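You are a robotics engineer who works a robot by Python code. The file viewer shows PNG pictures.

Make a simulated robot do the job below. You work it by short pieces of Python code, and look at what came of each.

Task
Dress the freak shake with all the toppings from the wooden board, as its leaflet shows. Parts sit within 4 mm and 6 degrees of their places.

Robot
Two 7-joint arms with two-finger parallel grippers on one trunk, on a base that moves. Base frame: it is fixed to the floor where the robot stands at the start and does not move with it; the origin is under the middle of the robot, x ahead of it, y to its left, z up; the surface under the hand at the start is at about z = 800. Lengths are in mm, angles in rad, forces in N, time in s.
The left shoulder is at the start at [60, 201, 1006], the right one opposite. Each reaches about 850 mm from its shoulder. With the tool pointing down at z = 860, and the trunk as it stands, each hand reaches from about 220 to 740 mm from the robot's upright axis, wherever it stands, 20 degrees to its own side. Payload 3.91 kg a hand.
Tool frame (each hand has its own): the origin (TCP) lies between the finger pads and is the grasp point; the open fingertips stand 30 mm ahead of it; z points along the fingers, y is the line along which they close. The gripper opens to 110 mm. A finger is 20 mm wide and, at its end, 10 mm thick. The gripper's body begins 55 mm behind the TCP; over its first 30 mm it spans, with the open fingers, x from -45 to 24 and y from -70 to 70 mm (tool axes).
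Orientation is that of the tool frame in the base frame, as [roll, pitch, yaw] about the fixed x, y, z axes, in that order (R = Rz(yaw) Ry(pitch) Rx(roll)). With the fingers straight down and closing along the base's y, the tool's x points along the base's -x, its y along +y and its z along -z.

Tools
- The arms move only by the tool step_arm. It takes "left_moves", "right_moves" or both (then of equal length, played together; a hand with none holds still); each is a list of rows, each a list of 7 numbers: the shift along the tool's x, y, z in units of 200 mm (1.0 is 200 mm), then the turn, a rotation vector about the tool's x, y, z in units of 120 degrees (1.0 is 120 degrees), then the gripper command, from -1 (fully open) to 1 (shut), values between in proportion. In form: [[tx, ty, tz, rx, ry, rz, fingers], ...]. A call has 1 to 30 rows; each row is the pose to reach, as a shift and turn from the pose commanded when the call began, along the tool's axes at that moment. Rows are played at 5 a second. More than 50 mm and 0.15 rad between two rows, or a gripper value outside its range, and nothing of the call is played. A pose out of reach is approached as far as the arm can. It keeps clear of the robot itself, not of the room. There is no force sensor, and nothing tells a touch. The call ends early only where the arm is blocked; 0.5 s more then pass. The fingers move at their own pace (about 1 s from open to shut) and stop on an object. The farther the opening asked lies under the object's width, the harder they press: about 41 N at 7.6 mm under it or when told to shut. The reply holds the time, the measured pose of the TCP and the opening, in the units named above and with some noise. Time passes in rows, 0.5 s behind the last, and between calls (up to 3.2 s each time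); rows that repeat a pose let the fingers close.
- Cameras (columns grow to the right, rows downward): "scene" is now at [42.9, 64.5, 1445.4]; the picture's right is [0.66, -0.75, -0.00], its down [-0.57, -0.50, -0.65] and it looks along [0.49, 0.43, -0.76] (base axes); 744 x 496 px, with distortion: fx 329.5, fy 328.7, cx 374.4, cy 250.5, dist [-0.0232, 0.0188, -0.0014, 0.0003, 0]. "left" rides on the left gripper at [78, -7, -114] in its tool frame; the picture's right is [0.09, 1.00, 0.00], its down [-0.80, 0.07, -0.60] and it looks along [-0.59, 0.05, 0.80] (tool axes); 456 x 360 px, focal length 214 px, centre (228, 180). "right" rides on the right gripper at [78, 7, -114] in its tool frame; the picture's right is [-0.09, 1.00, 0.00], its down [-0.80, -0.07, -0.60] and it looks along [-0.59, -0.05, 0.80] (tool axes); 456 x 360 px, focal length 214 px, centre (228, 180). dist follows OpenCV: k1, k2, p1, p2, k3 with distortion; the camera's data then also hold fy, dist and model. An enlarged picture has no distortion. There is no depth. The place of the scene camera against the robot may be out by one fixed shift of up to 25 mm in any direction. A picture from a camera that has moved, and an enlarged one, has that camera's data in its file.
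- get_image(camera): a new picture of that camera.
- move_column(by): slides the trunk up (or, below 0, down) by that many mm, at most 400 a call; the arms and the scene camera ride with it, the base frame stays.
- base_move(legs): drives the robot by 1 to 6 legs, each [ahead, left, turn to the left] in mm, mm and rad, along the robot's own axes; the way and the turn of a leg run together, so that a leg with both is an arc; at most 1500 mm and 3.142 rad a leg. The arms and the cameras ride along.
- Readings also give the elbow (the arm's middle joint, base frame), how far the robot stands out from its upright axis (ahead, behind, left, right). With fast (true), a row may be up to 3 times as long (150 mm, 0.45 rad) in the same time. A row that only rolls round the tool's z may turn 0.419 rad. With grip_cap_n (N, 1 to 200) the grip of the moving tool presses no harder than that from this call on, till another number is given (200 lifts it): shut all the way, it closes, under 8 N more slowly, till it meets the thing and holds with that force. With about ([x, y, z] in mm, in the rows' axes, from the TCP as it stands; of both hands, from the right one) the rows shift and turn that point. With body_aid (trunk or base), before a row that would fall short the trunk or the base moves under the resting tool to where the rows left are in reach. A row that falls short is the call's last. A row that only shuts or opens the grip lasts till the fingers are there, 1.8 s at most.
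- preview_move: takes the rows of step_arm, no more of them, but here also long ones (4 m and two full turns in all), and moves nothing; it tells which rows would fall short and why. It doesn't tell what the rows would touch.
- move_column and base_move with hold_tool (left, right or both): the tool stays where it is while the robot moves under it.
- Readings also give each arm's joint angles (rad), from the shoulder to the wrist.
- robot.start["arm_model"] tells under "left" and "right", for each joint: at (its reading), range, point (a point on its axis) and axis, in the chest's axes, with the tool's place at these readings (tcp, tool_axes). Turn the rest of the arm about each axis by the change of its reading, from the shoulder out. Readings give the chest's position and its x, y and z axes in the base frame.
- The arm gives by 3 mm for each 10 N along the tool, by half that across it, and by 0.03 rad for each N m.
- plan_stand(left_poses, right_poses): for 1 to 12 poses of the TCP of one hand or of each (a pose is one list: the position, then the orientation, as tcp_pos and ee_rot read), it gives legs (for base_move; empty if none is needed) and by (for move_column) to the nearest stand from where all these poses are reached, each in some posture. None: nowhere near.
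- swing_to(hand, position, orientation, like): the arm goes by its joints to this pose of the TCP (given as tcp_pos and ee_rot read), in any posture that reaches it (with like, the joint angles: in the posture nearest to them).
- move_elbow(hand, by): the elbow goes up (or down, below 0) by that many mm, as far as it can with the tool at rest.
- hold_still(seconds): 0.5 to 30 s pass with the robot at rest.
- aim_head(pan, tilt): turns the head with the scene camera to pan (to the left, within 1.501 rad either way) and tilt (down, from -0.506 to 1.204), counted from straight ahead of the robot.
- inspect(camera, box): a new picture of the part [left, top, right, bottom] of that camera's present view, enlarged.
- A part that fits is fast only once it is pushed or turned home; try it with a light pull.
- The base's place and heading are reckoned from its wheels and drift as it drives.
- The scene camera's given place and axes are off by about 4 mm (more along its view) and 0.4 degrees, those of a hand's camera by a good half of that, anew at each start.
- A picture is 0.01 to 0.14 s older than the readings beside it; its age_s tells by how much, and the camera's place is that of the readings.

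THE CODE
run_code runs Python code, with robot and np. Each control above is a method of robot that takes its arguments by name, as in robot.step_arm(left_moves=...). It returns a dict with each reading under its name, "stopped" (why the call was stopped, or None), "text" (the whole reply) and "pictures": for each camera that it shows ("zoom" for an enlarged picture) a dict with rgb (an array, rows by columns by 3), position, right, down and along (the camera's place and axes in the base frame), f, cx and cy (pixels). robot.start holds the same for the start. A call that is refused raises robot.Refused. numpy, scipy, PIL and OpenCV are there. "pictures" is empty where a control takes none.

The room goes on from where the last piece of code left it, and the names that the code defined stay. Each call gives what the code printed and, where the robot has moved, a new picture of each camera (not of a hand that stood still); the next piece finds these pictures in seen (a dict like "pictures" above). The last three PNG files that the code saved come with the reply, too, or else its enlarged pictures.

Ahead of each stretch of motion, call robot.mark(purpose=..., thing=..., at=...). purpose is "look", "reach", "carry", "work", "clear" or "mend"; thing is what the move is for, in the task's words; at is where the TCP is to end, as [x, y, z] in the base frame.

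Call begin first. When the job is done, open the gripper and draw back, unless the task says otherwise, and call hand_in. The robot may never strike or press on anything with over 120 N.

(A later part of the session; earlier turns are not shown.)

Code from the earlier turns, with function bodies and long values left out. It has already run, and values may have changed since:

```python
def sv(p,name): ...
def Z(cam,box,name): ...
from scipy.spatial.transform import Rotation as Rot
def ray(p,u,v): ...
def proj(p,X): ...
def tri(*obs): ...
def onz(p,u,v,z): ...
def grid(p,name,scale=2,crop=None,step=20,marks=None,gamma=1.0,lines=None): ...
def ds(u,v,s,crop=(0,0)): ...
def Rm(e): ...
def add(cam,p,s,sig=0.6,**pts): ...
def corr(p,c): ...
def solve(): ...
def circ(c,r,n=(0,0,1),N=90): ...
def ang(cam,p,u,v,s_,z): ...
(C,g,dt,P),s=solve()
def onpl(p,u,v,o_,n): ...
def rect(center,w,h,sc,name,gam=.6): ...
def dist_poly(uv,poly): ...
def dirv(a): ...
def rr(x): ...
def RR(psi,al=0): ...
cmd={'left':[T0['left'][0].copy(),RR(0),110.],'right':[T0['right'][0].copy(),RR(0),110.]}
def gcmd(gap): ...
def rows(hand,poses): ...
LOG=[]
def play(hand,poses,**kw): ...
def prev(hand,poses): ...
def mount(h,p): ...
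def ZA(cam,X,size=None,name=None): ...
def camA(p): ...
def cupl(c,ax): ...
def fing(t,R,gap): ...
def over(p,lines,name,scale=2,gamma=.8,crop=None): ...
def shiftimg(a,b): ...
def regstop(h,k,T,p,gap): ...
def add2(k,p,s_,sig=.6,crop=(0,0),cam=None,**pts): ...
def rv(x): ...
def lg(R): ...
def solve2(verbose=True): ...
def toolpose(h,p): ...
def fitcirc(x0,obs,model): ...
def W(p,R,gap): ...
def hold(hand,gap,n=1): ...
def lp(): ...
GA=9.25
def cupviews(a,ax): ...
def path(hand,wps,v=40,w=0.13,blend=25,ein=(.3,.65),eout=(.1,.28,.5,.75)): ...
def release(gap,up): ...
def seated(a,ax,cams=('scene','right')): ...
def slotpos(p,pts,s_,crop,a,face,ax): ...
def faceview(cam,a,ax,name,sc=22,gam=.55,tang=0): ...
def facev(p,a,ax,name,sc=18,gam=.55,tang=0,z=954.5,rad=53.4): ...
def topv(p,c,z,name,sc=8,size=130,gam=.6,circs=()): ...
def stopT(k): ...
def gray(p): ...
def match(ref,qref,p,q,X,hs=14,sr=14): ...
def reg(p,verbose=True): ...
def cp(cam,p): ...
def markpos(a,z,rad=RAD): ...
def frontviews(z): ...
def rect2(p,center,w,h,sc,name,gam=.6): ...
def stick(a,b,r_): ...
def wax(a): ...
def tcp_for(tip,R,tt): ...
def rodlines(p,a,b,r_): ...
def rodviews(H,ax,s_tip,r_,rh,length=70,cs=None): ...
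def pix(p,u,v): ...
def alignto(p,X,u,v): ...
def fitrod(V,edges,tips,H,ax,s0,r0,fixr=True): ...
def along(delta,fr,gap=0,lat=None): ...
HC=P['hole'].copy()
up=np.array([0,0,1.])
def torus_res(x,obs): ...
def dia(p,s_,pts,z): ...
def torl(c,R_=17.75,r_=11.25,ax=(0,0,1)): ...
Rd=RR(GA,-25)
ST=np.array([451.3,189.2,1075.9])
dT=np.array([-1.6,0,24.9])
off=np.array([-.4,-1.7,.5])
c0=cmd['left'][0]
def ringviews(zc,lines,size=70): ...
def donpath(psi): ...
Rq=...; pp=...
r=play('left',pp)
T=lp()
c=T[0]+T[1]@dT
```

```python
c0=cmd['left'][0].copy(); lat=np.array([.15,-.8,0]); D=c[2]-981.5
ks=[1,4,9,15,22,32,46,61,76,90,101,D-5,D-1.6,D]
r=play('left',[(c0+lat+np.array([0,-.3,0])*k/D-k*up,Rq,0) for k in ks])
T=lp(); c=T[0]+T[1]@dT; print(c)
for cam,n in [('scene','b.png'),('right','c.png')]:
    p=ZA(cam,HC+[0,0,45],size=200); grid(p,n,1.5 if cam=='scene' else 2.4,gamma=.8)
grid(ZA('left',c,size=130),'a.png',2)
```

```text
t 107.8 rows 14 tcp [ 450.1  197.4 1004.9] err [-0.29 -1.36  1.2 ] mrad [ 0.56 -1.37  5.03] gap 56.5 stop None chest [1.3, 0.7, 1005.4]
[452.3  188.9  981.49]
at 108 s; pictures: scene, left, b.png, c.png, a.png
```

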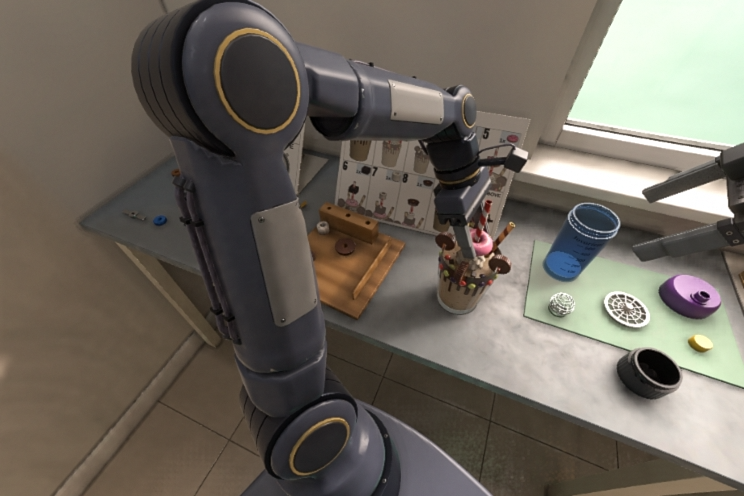

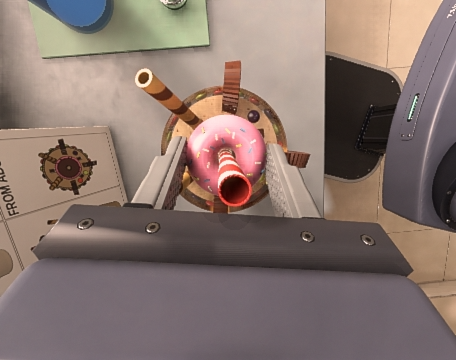

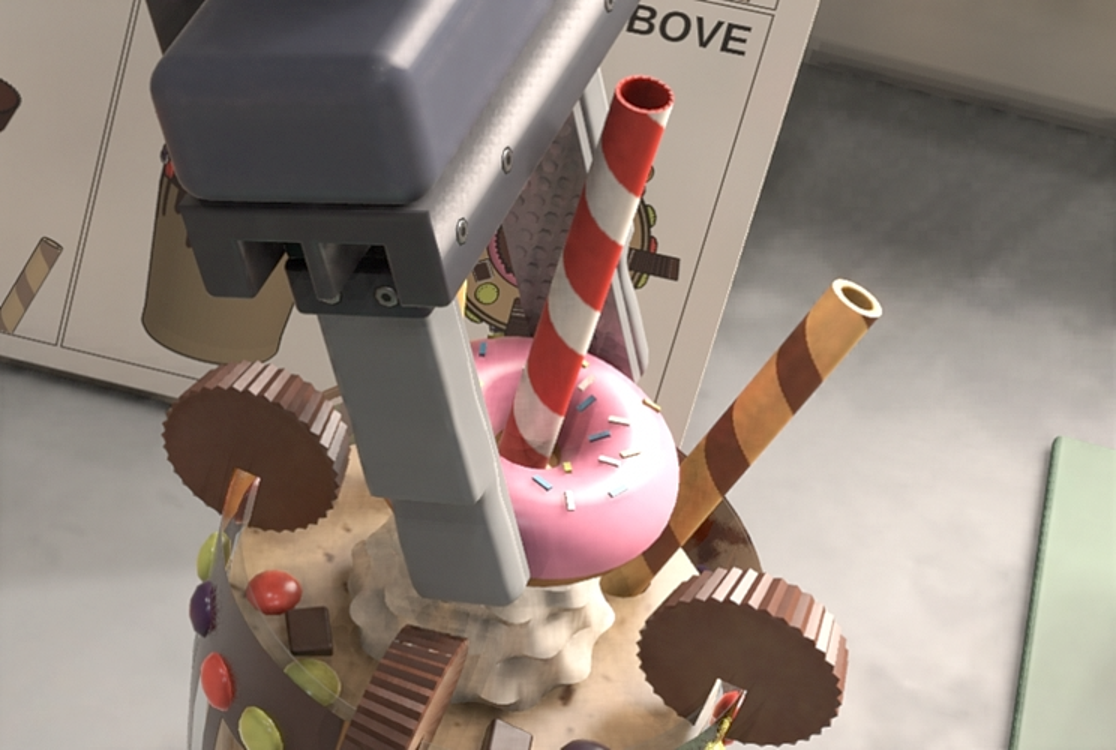

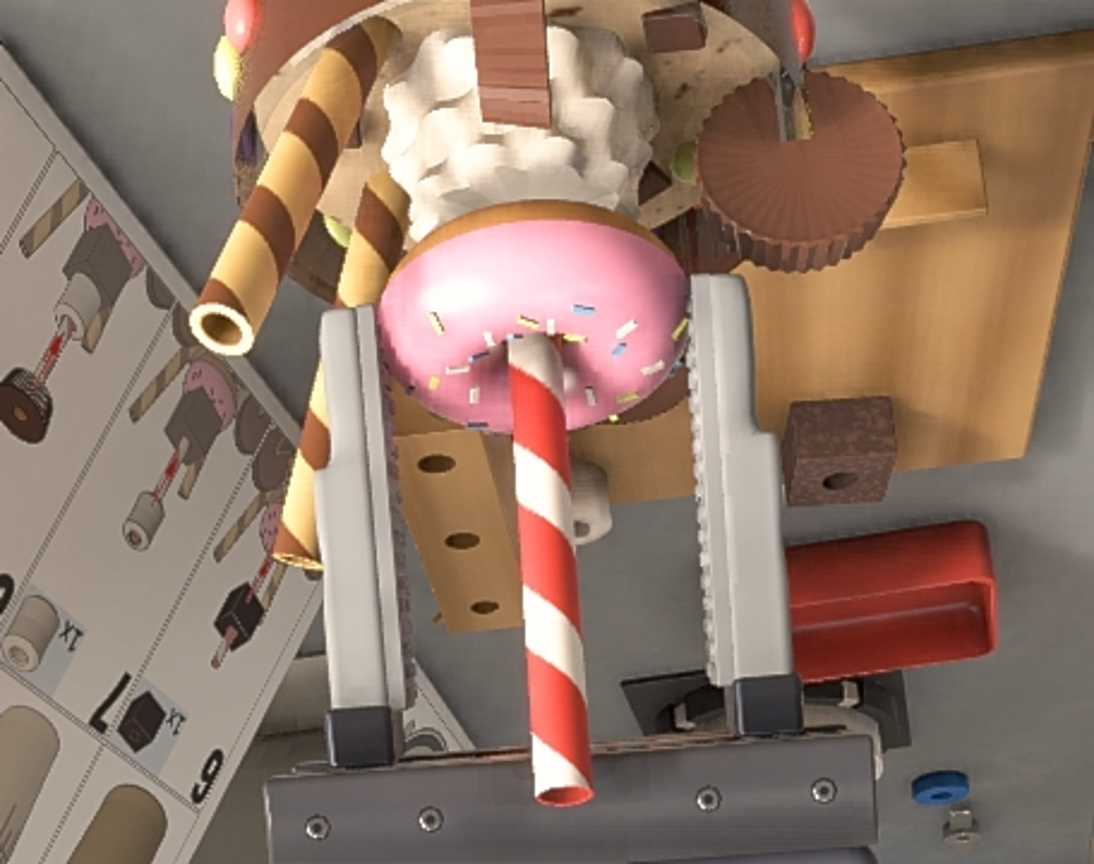

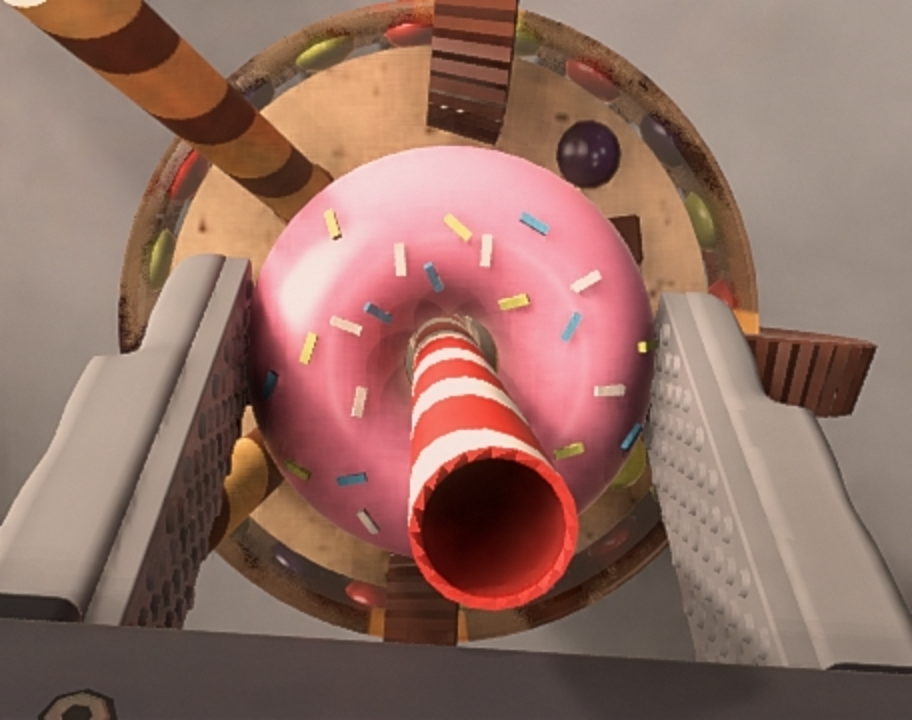

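```python
robot.mark(purpose='clear',thing='doughnut',at=[*map(float,cmd['left'][0]+off-70*Rq[:,2])])
r=play('left',hold('left',64))
assert r['left_finger_gap']>61
Rb=RR(97.3,-25); bT=np.array([-1.,0,27.]); bc=np.array([294.1,508.1,824.2]); gb=bc-Rb@bT
off=np.array([-.6,-1.4,.5]); c0=cmd['left'][0]
pp=path('left',[(c0+[0,0,30],Rq,64),(c0+[0,0,30]-65*Rq[:,2],Rq,64),W([345,420,1020],Rb,56),W(gb+[0,0,70],Rb,56),W(gb,Rb,56)],v=42,blend=20,ein=(.2,.45,.7),eout=(.06,.16,.32,.5,.75))
print(np.array([p[0] for p in pp])); r=prev('left',pp)
def box(c,R,w,h):
    q=[np.array([[-1,-1],[1,-1],[1,1],[-1,1],[-1,-1]])*w/2]
    return [np.array([c+R@[a,b,z] for a,b in q[0]]) for z in (-h/2,h/2)]+[circ(c+R@[0,0,z],6.5,R[:,2]) for z in (-h/2,h/2)]
def Rz(a): return Rot.from_euler('z',a,degrees=True).as_matrix()
if 'every row' in r['text']:
    robot.mark(purpose='reach',thing='brownie',at=[*map(float,gb)])
    r=play('left',pp); T=lp(); print(T[0]-gb, T[1].T@(bc-T[0]))
    over(ZA('left',bc,size=90),box(bc,Rz(7.3),36,22)+fing(*T,57.5),'a.png',2.2)
    for cam,n in [('scene','b.png'),('right','c.png')]:
        p=ZA(cam,HC+[0,0,35],size=170); over(p,torl(HC+[0,0,11],18,11.5)[:1],n,1.5 if cam=='scene' else 2.2)
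```

```text
t 108.4 rows 1 tcp [ 449.7  197.7 1005. ] err [-0.69 -1.06  1.3 ] mrad [0.24 0.58 4.1 ] gap 63.6 stop None chest [1.2, 0.7, 1005.4]
[[ 450.39  198.76 1011.86]
 [ 450.15  200.25 1030.13]
 [ 448.64  209.5  1057.04]
 [ 442.24  232.49 1087.7 ]
 [ 424.62  267.47 1077.05]
 [ 406.92  301.95 1064.16]
 [ 389.22  336.42 1051.27]
 [ 371.52  370.9  1038.38]
 [ 353.82  405.38 1025.48]
 [ 337.8   436.1  1004.44]
 [ 323.62  462.86  977.03]
 [ 309.43  489.62  949.63]
 [ 296.03  514.9   920.72]
 [ 293.37  519.92  891.07]
 [ 293.37  519.92  870.65]
 [ 293.37  519.92  857.58]
 [ 293.37  519.92  851.04]
 [ 293.37  519.92  848.59]]
every row is in reach
t 112.3 rows 18 tcp [291.7 518.4 849.9] err [-1.67 -1.52  1.31] mrad [-0.73  0.45  2.14] gap 56.8 stop None chest [1.1, 1.4, 1005.3]
[-0.54  1.24  0.81] [-0.12 -0.34 28.29]
at 112 s; pictures: scene, left, a.png, b.png, c.png
```

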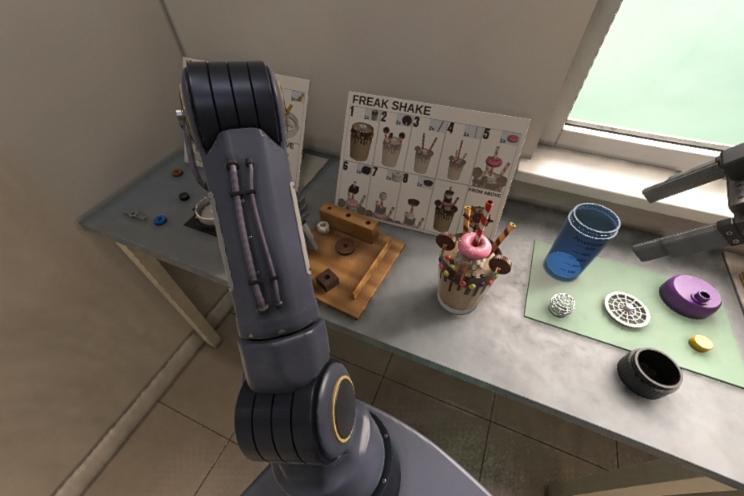

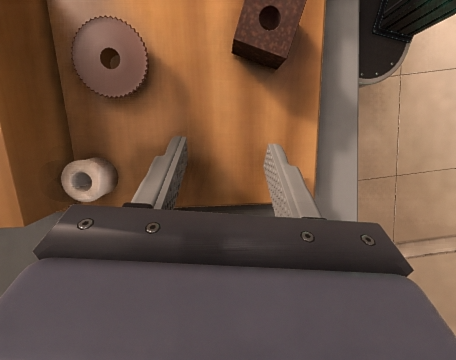

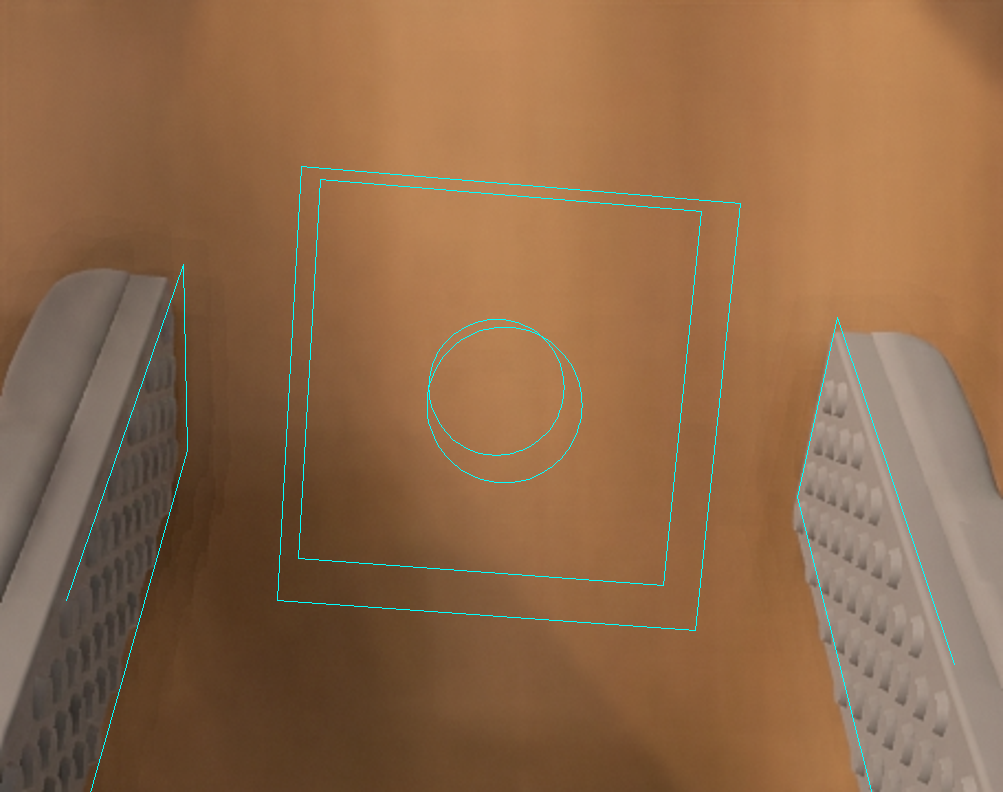

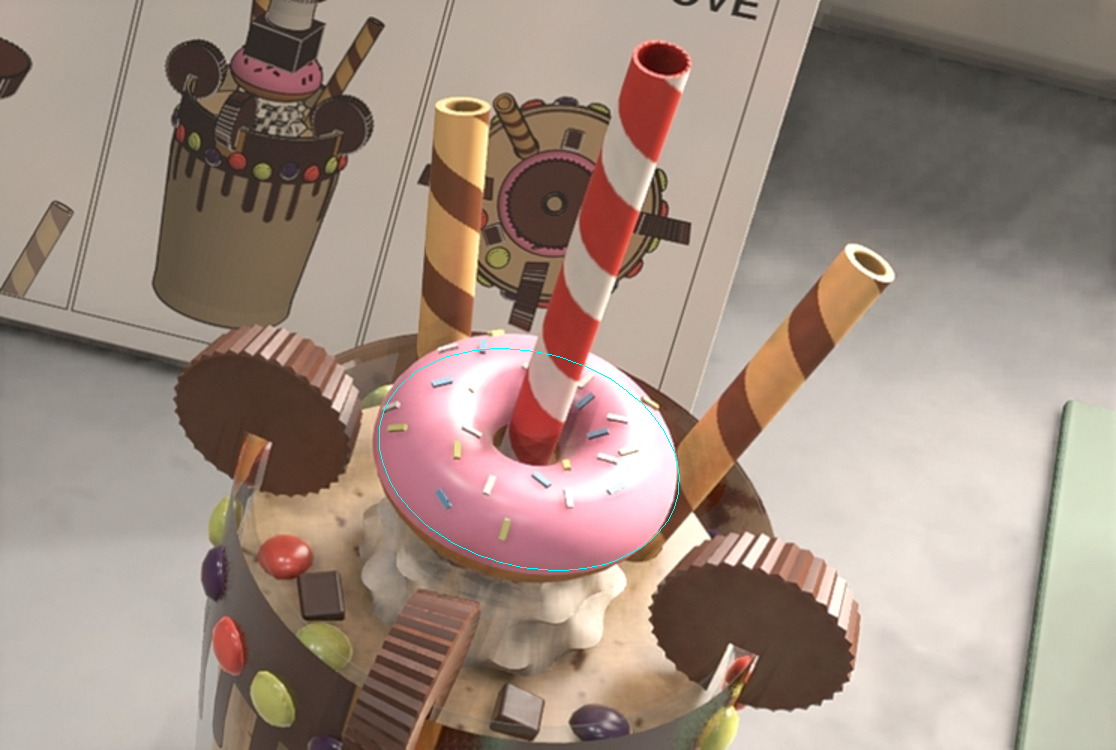

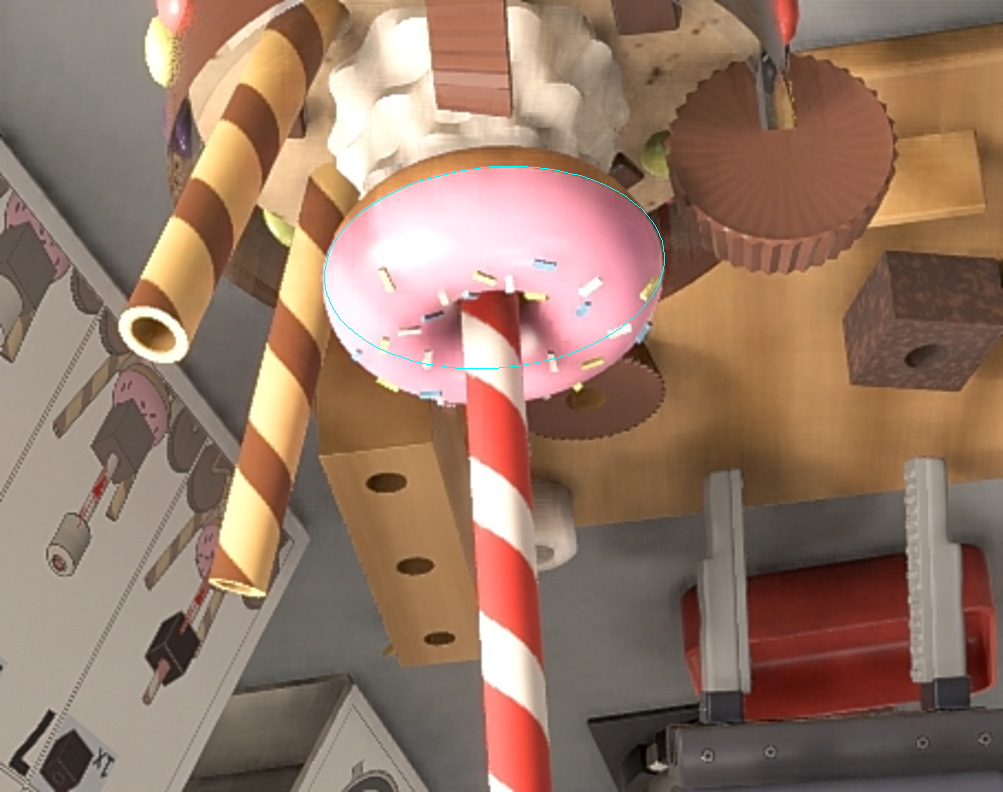

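```python
B1=Z('left',[215,0,325,85],'a.png'); B1['cam']='left'; grid(B1,'a.png',2.5,gamma=.7)
B2=Z('scene',[300,255,362,305],'b.png'); B2['cam']='scene'; grid(B2,'b.png',1.6,gamma=.7)
B3=Z('left',[0,0,456,260],'c.png'); B3['cam']='left'
over(B3,[circ(P['cuph'],25),circ(P['cuph'],6.5),circ(P['mh'],6.5),np.array([P['blk1b'],P['blk1'],P['blk3']])],'c.png',2.4)
print(LOG[-1][2]['text'])
```

```text
time: 112.3
left_tcp_pos: [291.7, 518.4, 849.9]
left_ee_rot: [3.141, -0.437, -1.441]
left_finger_gap: 56.8
left_joint angles: [0.625, 0.51, -0.576, 1.573, 0.379, 1.21, 0.393]
left_elbow: [194.8, 392.6, 1251.0]
right_tcp_pos: [488.9, -10.3, 1148.2]
right_ee_rot: [-3.139, 0.609, -1.411]
right_finger_gap: 110.1
right_joint angles: [-0.075, 0.56, 0.525, 1.138, -0.005, 1.454, -1.192]
right_elbow: [235.8, -289.3, 1278.3]
left joints allow a turn about the tool's z of: [4.538, -3.142]
trunk travel left (down, up): [-450.0, 140.0]
robot x, y, heading: [-0.2, -0.6, -0.003]
stands out: [566.0, 287.0, 662.0, 366.0]
chest position: [1.1, 1.4, 1005.3]
chest axes: [[1.0, 0.0, -0.0018], [0.0, 1.0, -0.001], [0.0018, 0.001, 1.0]]
head pan, tilt: [0.728, 0.86]
at 112 s; pictures: a.png, b.png, c.png
```

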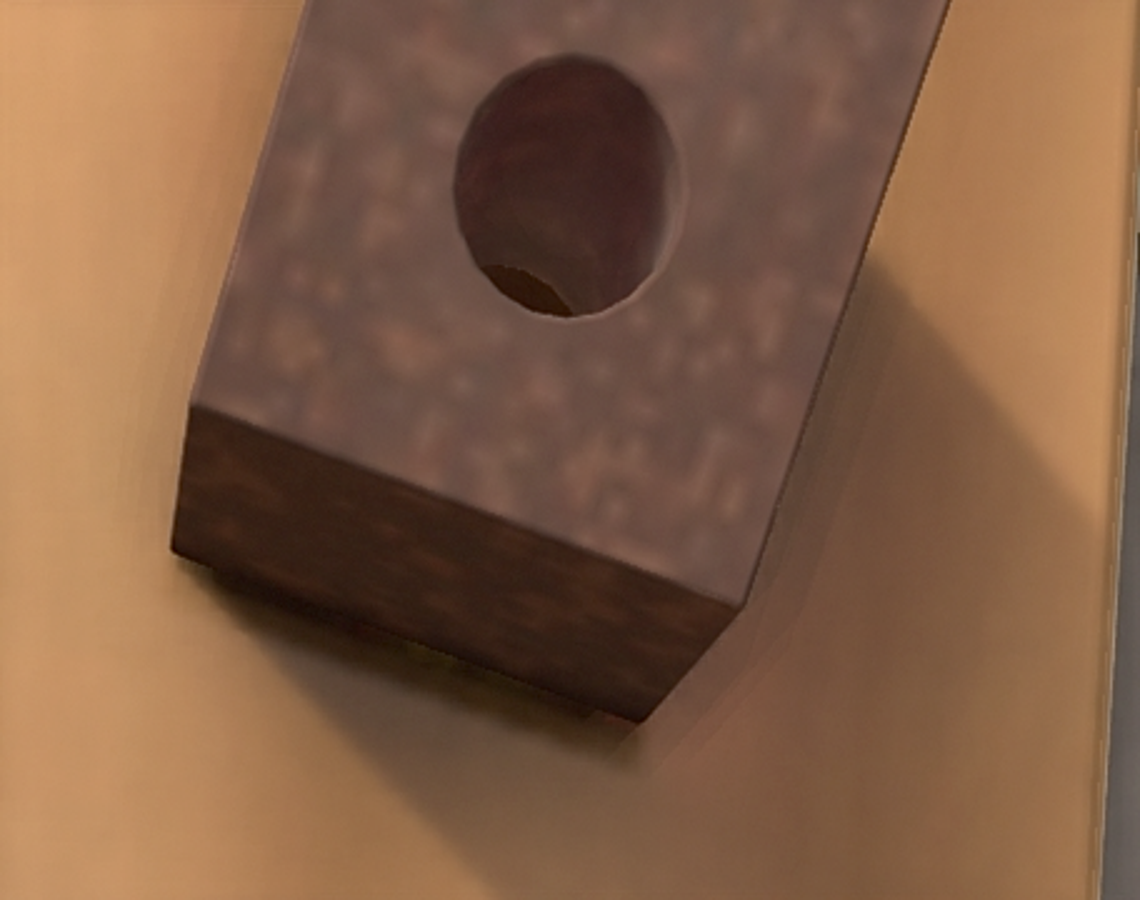

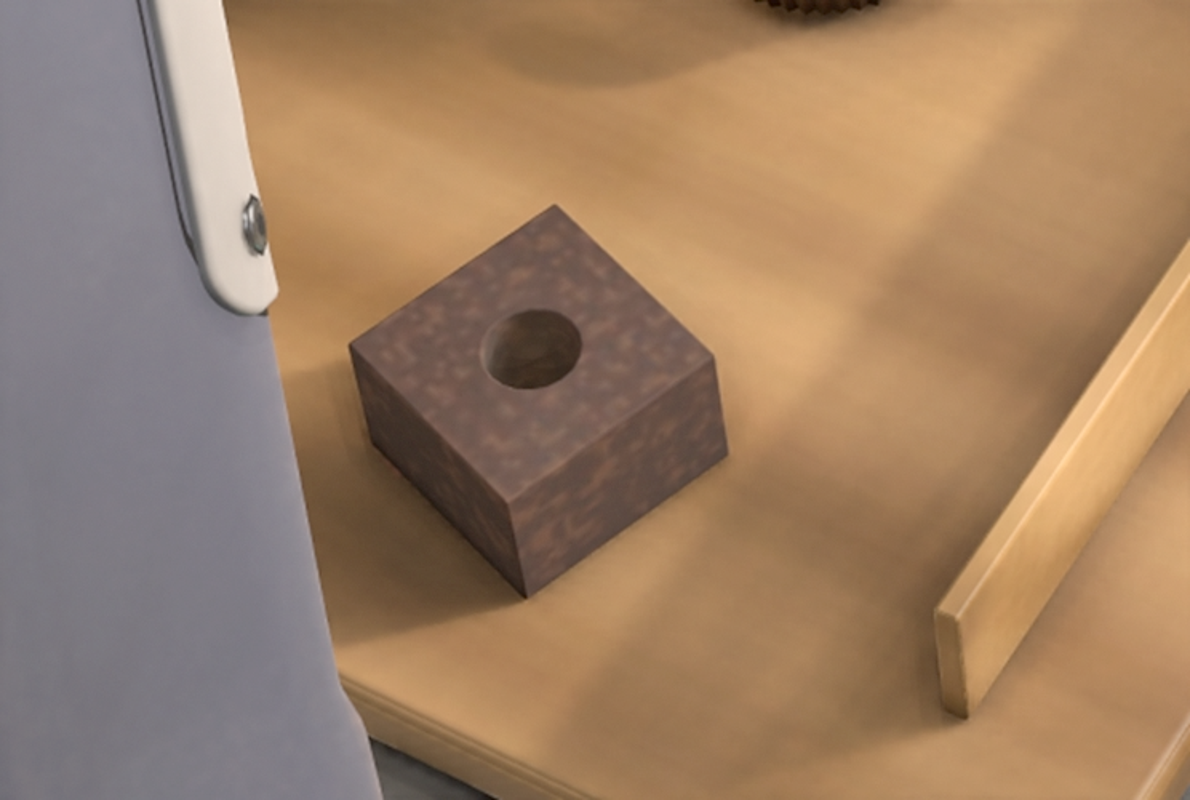

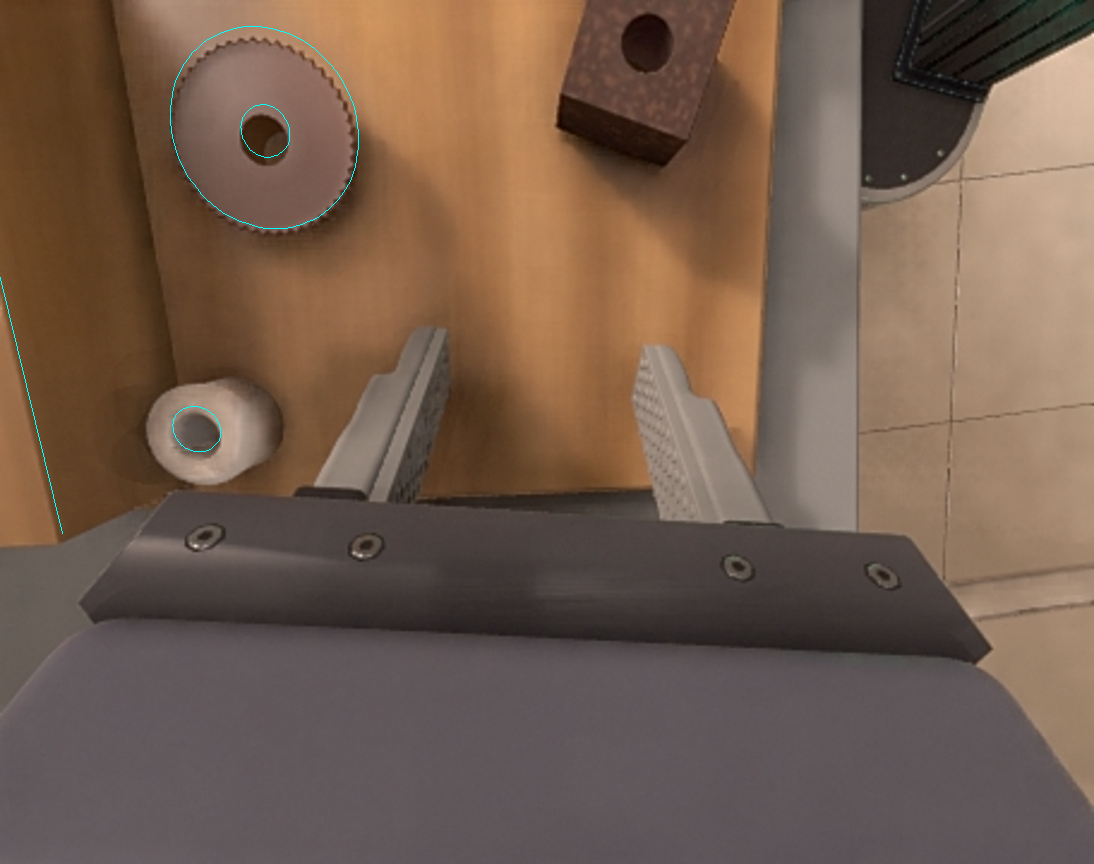

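```python
q=cp('scene',B2); ql=cp('left',B1)
print(tri((q,*ds(531,349,1.6)),(ql,*ds(571,187,2.5))),tri((q,*ds(555,204,1.6)),(ql,*ds(191,403,2.5))),tri((q,*ds(349,346,1.6)),(ql,*ds(744,606,2.5))))
X=np.array([onz(q,*ds(u,v,1.6),835.2) for u,v in [(349,346),(555,204),(715,357),(508,503)]]); print(X,X.mean(0))
E=np.diff(np.r_[X,X[:1]],axis=0); an=np.degrees(np.arctan2(E[:,1],E[:,0])); print(an,np.linalg.norm(E,axis=1))
print('bottom',onz(q,*ds(526,597,1.6),813.2))
yawb=np.mean((an+45)%90-45); bc=np.r_[X.mean(0)[:2],824.2]; Rb=RR(90+yawb,-25); gb=bc-Rb@bT; print(yawb,gb)
off=np.array([-1.,-.8,1.]); c0=cmd['left'][0]
pp=path('left',[(c0+[0,0,36],cmd['left'][1],56),W(gb+[0,0,38],Rb,56),W(gb,Rb,56)],v=30,blend=18,eout=(.08,.22,.45,.75))
print(np.array([p[0] for p in pp])); r=prev('left',pp)
if 'every row' in r['text']:
    robot.mark(purpose='reach',thing='brownie',at=[*map(float,gb)])
    r=play('left',pp); T=lp(); print(T[0]-gb, T[1].T@(bc-T[0]))
    Lb=ZA('left',bc,size=90); over(Lb,box(bc,Rz(yawb),36,22)+fing(*T,57.5),'a.png',2.2)
```

```text
(array([285.74, 422.16, 833.88]), array([0.13, 0.13])) (array([305.32, 438.23, 833.38]), array([0.09, 0.09])) (array([269.66, 441.6 , 833.43]), array([0.26, 0.26]))
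[[269.19 440.33 835.2 ]
 [304.58 437.05 835.2 ]
 [301.02 401.49 835.2 ]
 [265.99 405.07 835.2 ]] [285.2  420.98 835.2 ]
[ -5.3  -95.72 174.17  84.8 ] [35.54 35.73 35.21 35.41]
bottom [265.54 404.79 813.2 ]
-5.511574520930752 [286.21 431.44 849.09]
[[293.37 519.92 856.75]
 [293.29 518.79 874.3 ]
 [291.7  496.23 885.  ]
 [289.8  469.12 885.46]
 [287.9  442.13 884.65]
 [287.21 432.24 868.48]
 [287.21 432.24 856.25]
 [287.21 432.24 850.27]
 [287.21 432.24 848.09]]
every row is in reach
t 114.4 rows 9 tcp [286.5 431.2 849.1] err [-0.71 -1.04  1.01] mrad [ 1.55  2.21 -0.1 ] gap 56.8 stop None chest [1.0, 1.2, 1005.4]
[0.73 0.04 0.01] [-0.87  0.77 27.06]
at 114 s; pictures: scene, left, a.png
```

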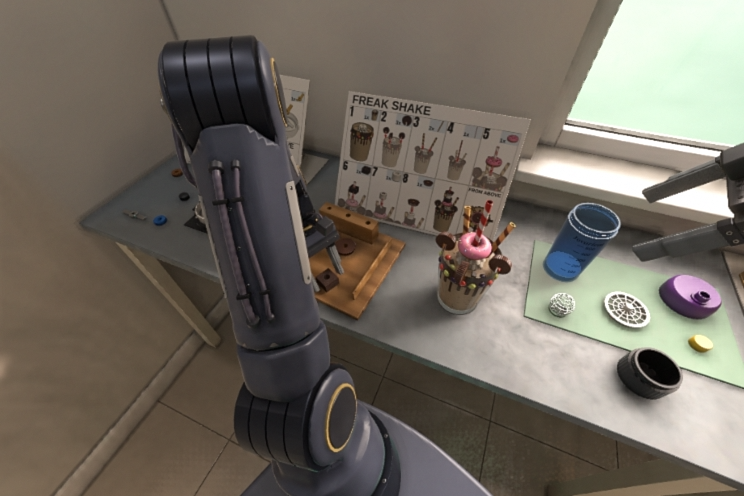

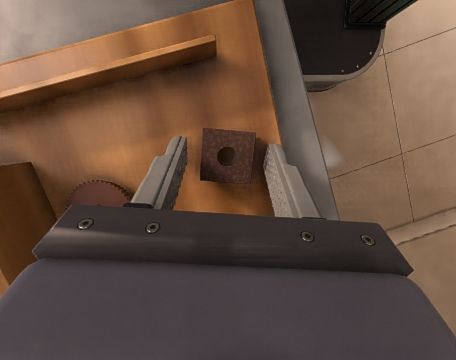

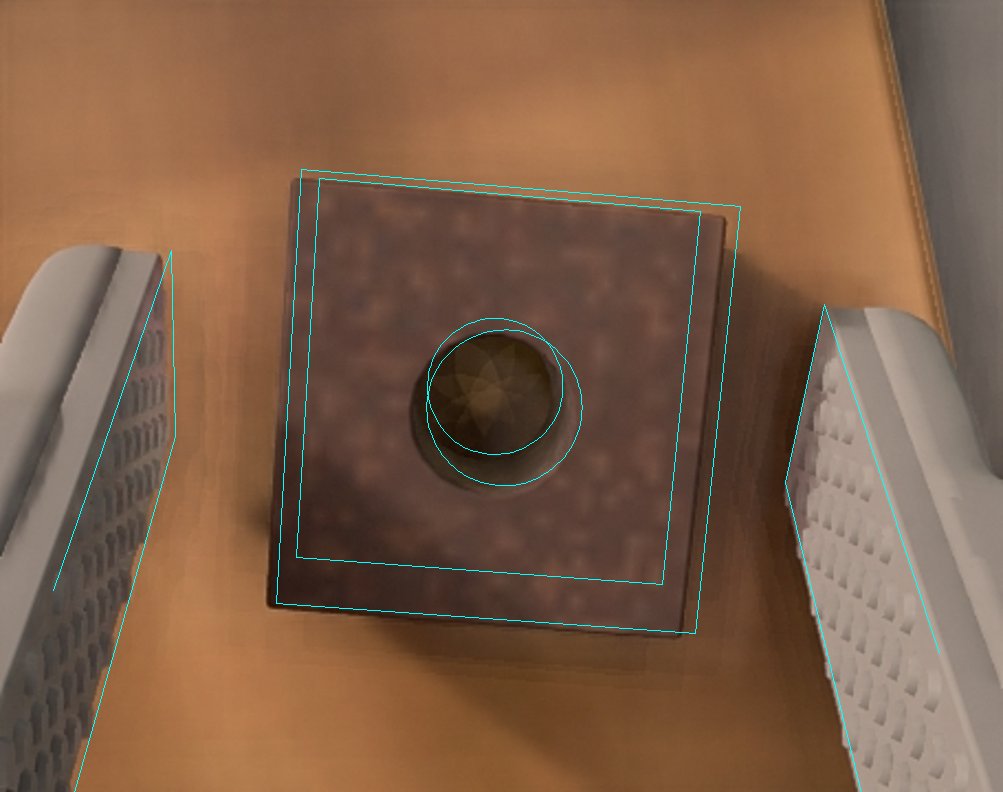

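```python
r=play('left',hold('left',0),grip_cap_n=10)
assert 32<r['left_finger_gap']<38
Lb2=ZA('left',bc,size=70)
bT=np.array([-1.4,0,27.6]); Rq=RR(GA+90,-25)
robot.mark(purpose='carry',thing='brownie',at=[*map(float,np.r_[ST[:2],993]-Rq@bT)])
off=np.array([-.3,-1.1,1.]); c0=cmd['left'][0]
pp=path('left',[(c0+[0,0,60],Rb,0),W(np.array([410,265,1118])-Rq@bT,Rq,0),W(ST+[0,0,48]-Rq@bT,Rq,0),W(ST+[0,0,17]-Rq@bT,Rq,0)],v=42,w=.14,blend=20,ein=(.15,.35,.65),eout=(.06,.16,.32,.5,.75))
r=prev('left',pp)
if 'every row' in r['text']:
    r=play('left',pp); T=lp(); c=T[0]+T[1]@bT; print(c-ST)
    V=ringviews(c[2],box(c,Rz(GA),36,22),size=50)
```

```text
t 116.4 rows 1 tcp [287.9 430.9 848.9] err [ 0.69 -1.34  0.81] mrad [2.63 3.02 2.48] gap 35.7 stop None chest [1.1, 1.2, 1005.3]
every row is in reach
t 120.1 rows 17 tcp [ 450.4  196.7 1118.4] err [ 0.47 -3.86  0.89] mrad [1.77 3.59 2.84] gap 35.7 stop None chest [1.2, 0.7, 1005.4]
[ 0.73 -1.76 16.99]
at 120 s; pictures: scene, left, a.png, b.png, c.png
```

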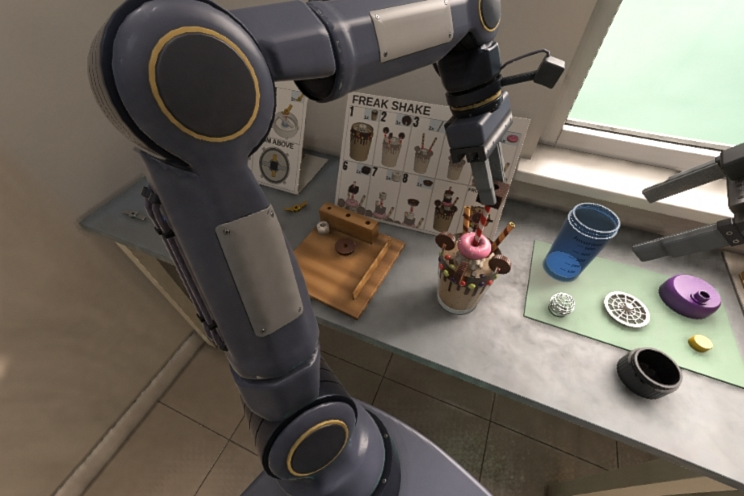

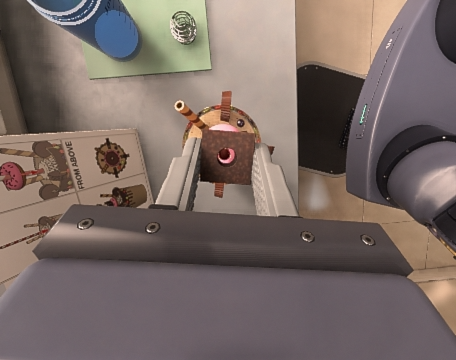

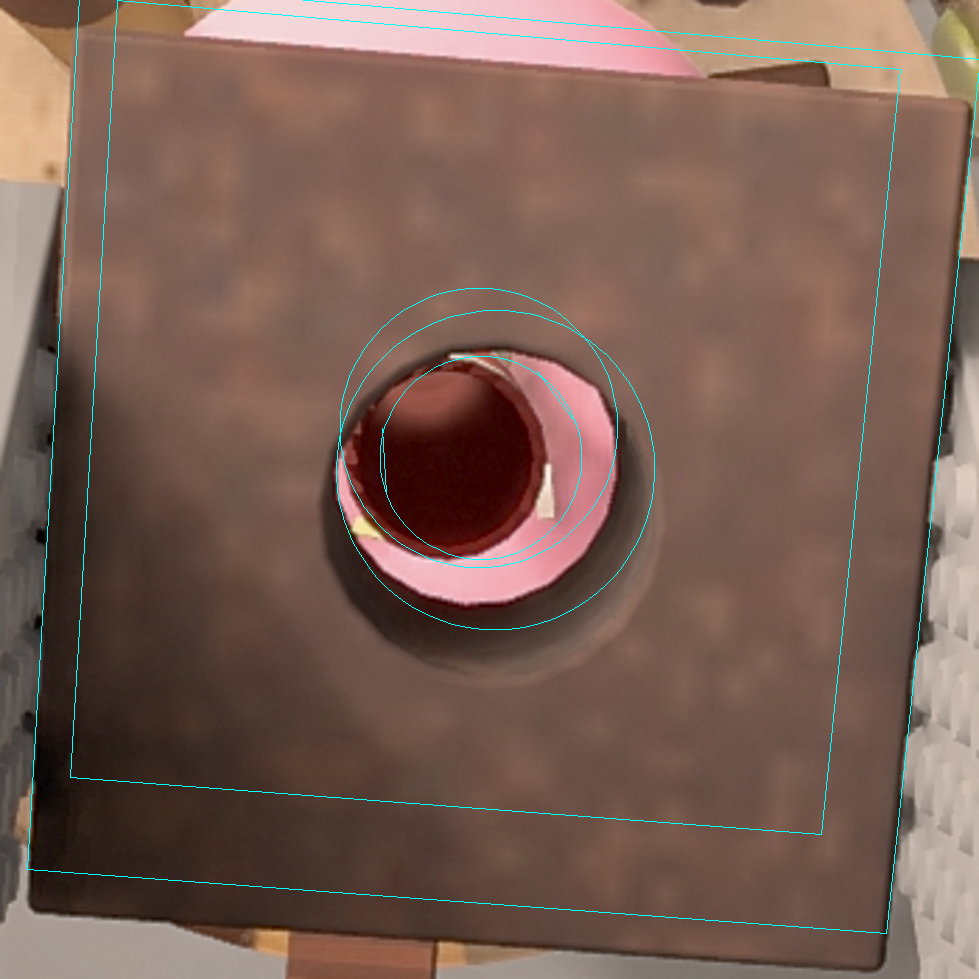

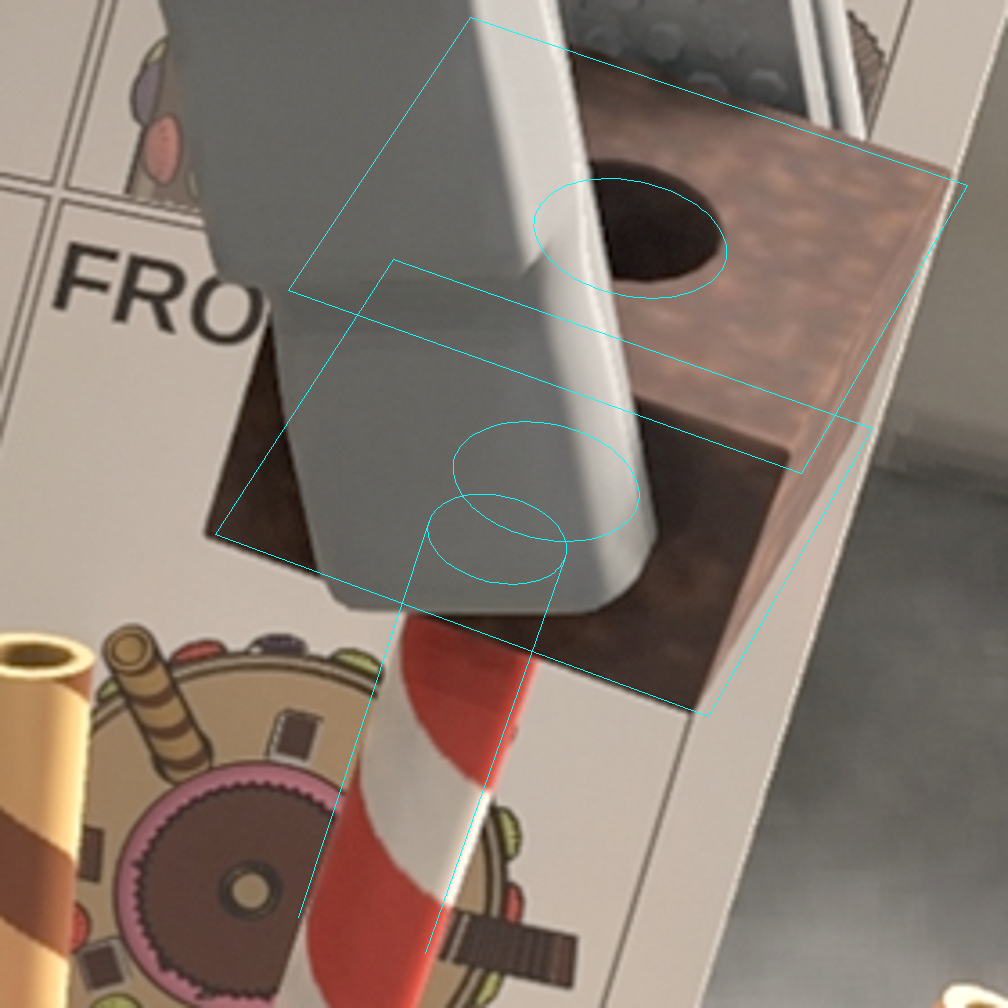

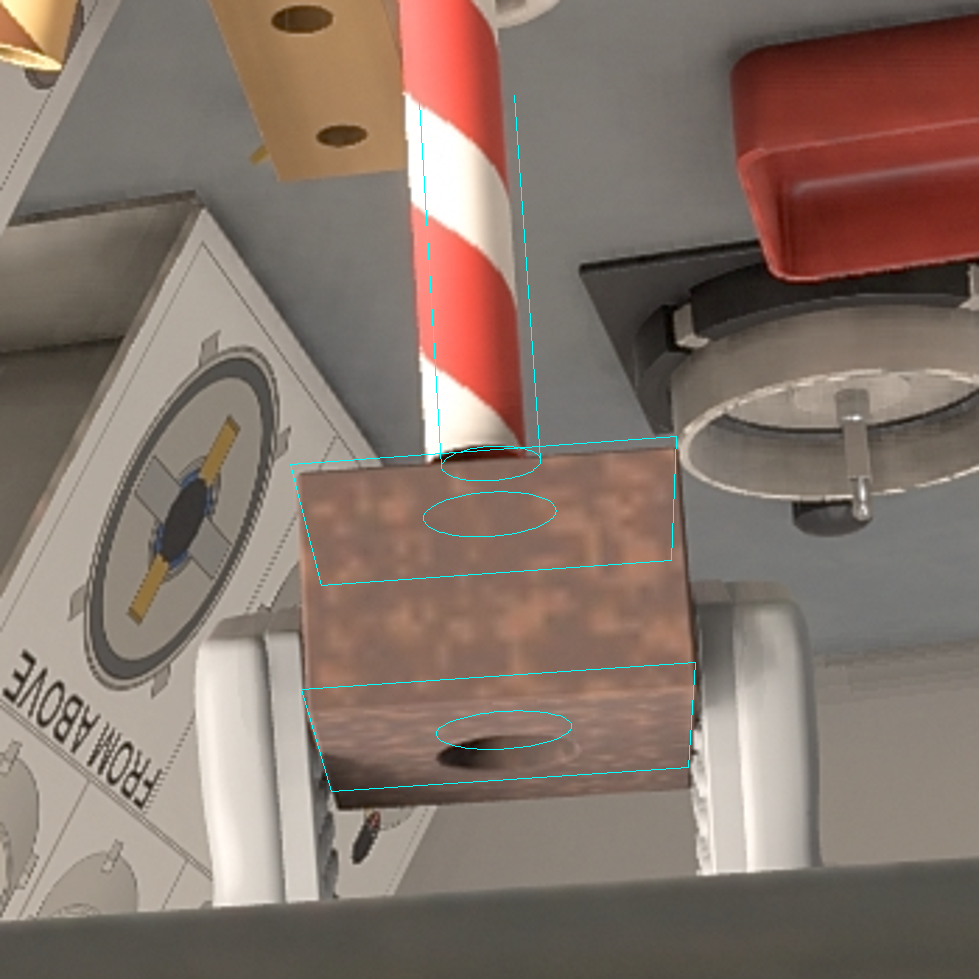

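```python
def look(p,hole,zb,straw):
    q=cp('left',p); a=onz(q,*pix(p,*hole),zb); b=onz(q,*pix(p,*straw),ST[2]); print('hole',a,'straw',b,'move',(b-a)[:2]); return np.r_[(b-a)[:2],0]
lat=look(V['left'],(477,465),1082,(444,460))
c0=cmd['left'][0].copy()
r=play('left',[(c0+lat*f_*.85-k*up,Rq,0) for f_,k in [(.7,.8),(1,2.2),(1,3.2)]])
T=lp(); c=T[0]+T[1]@bT; print(c-ST)
V=ringviews(c[2],[],size=50)
```

```text
hole [ 451.73  189.07 1082.  ] straw [ 453.03  189.7  1075.9 ] move [1.3  0.63]
t 121.3 rows 3 tcp [ 450.4  199.2 1114.4] err [-0.64 -1.89  0.09] mrad [1.77 3.59 2.84] gap 35.7 stop None chest [1.2, 0.7, 1005.3]
[ 1.    0.5  12.74]
at 121 s; pictures: scene, left, a.png, b.png, c.png
```

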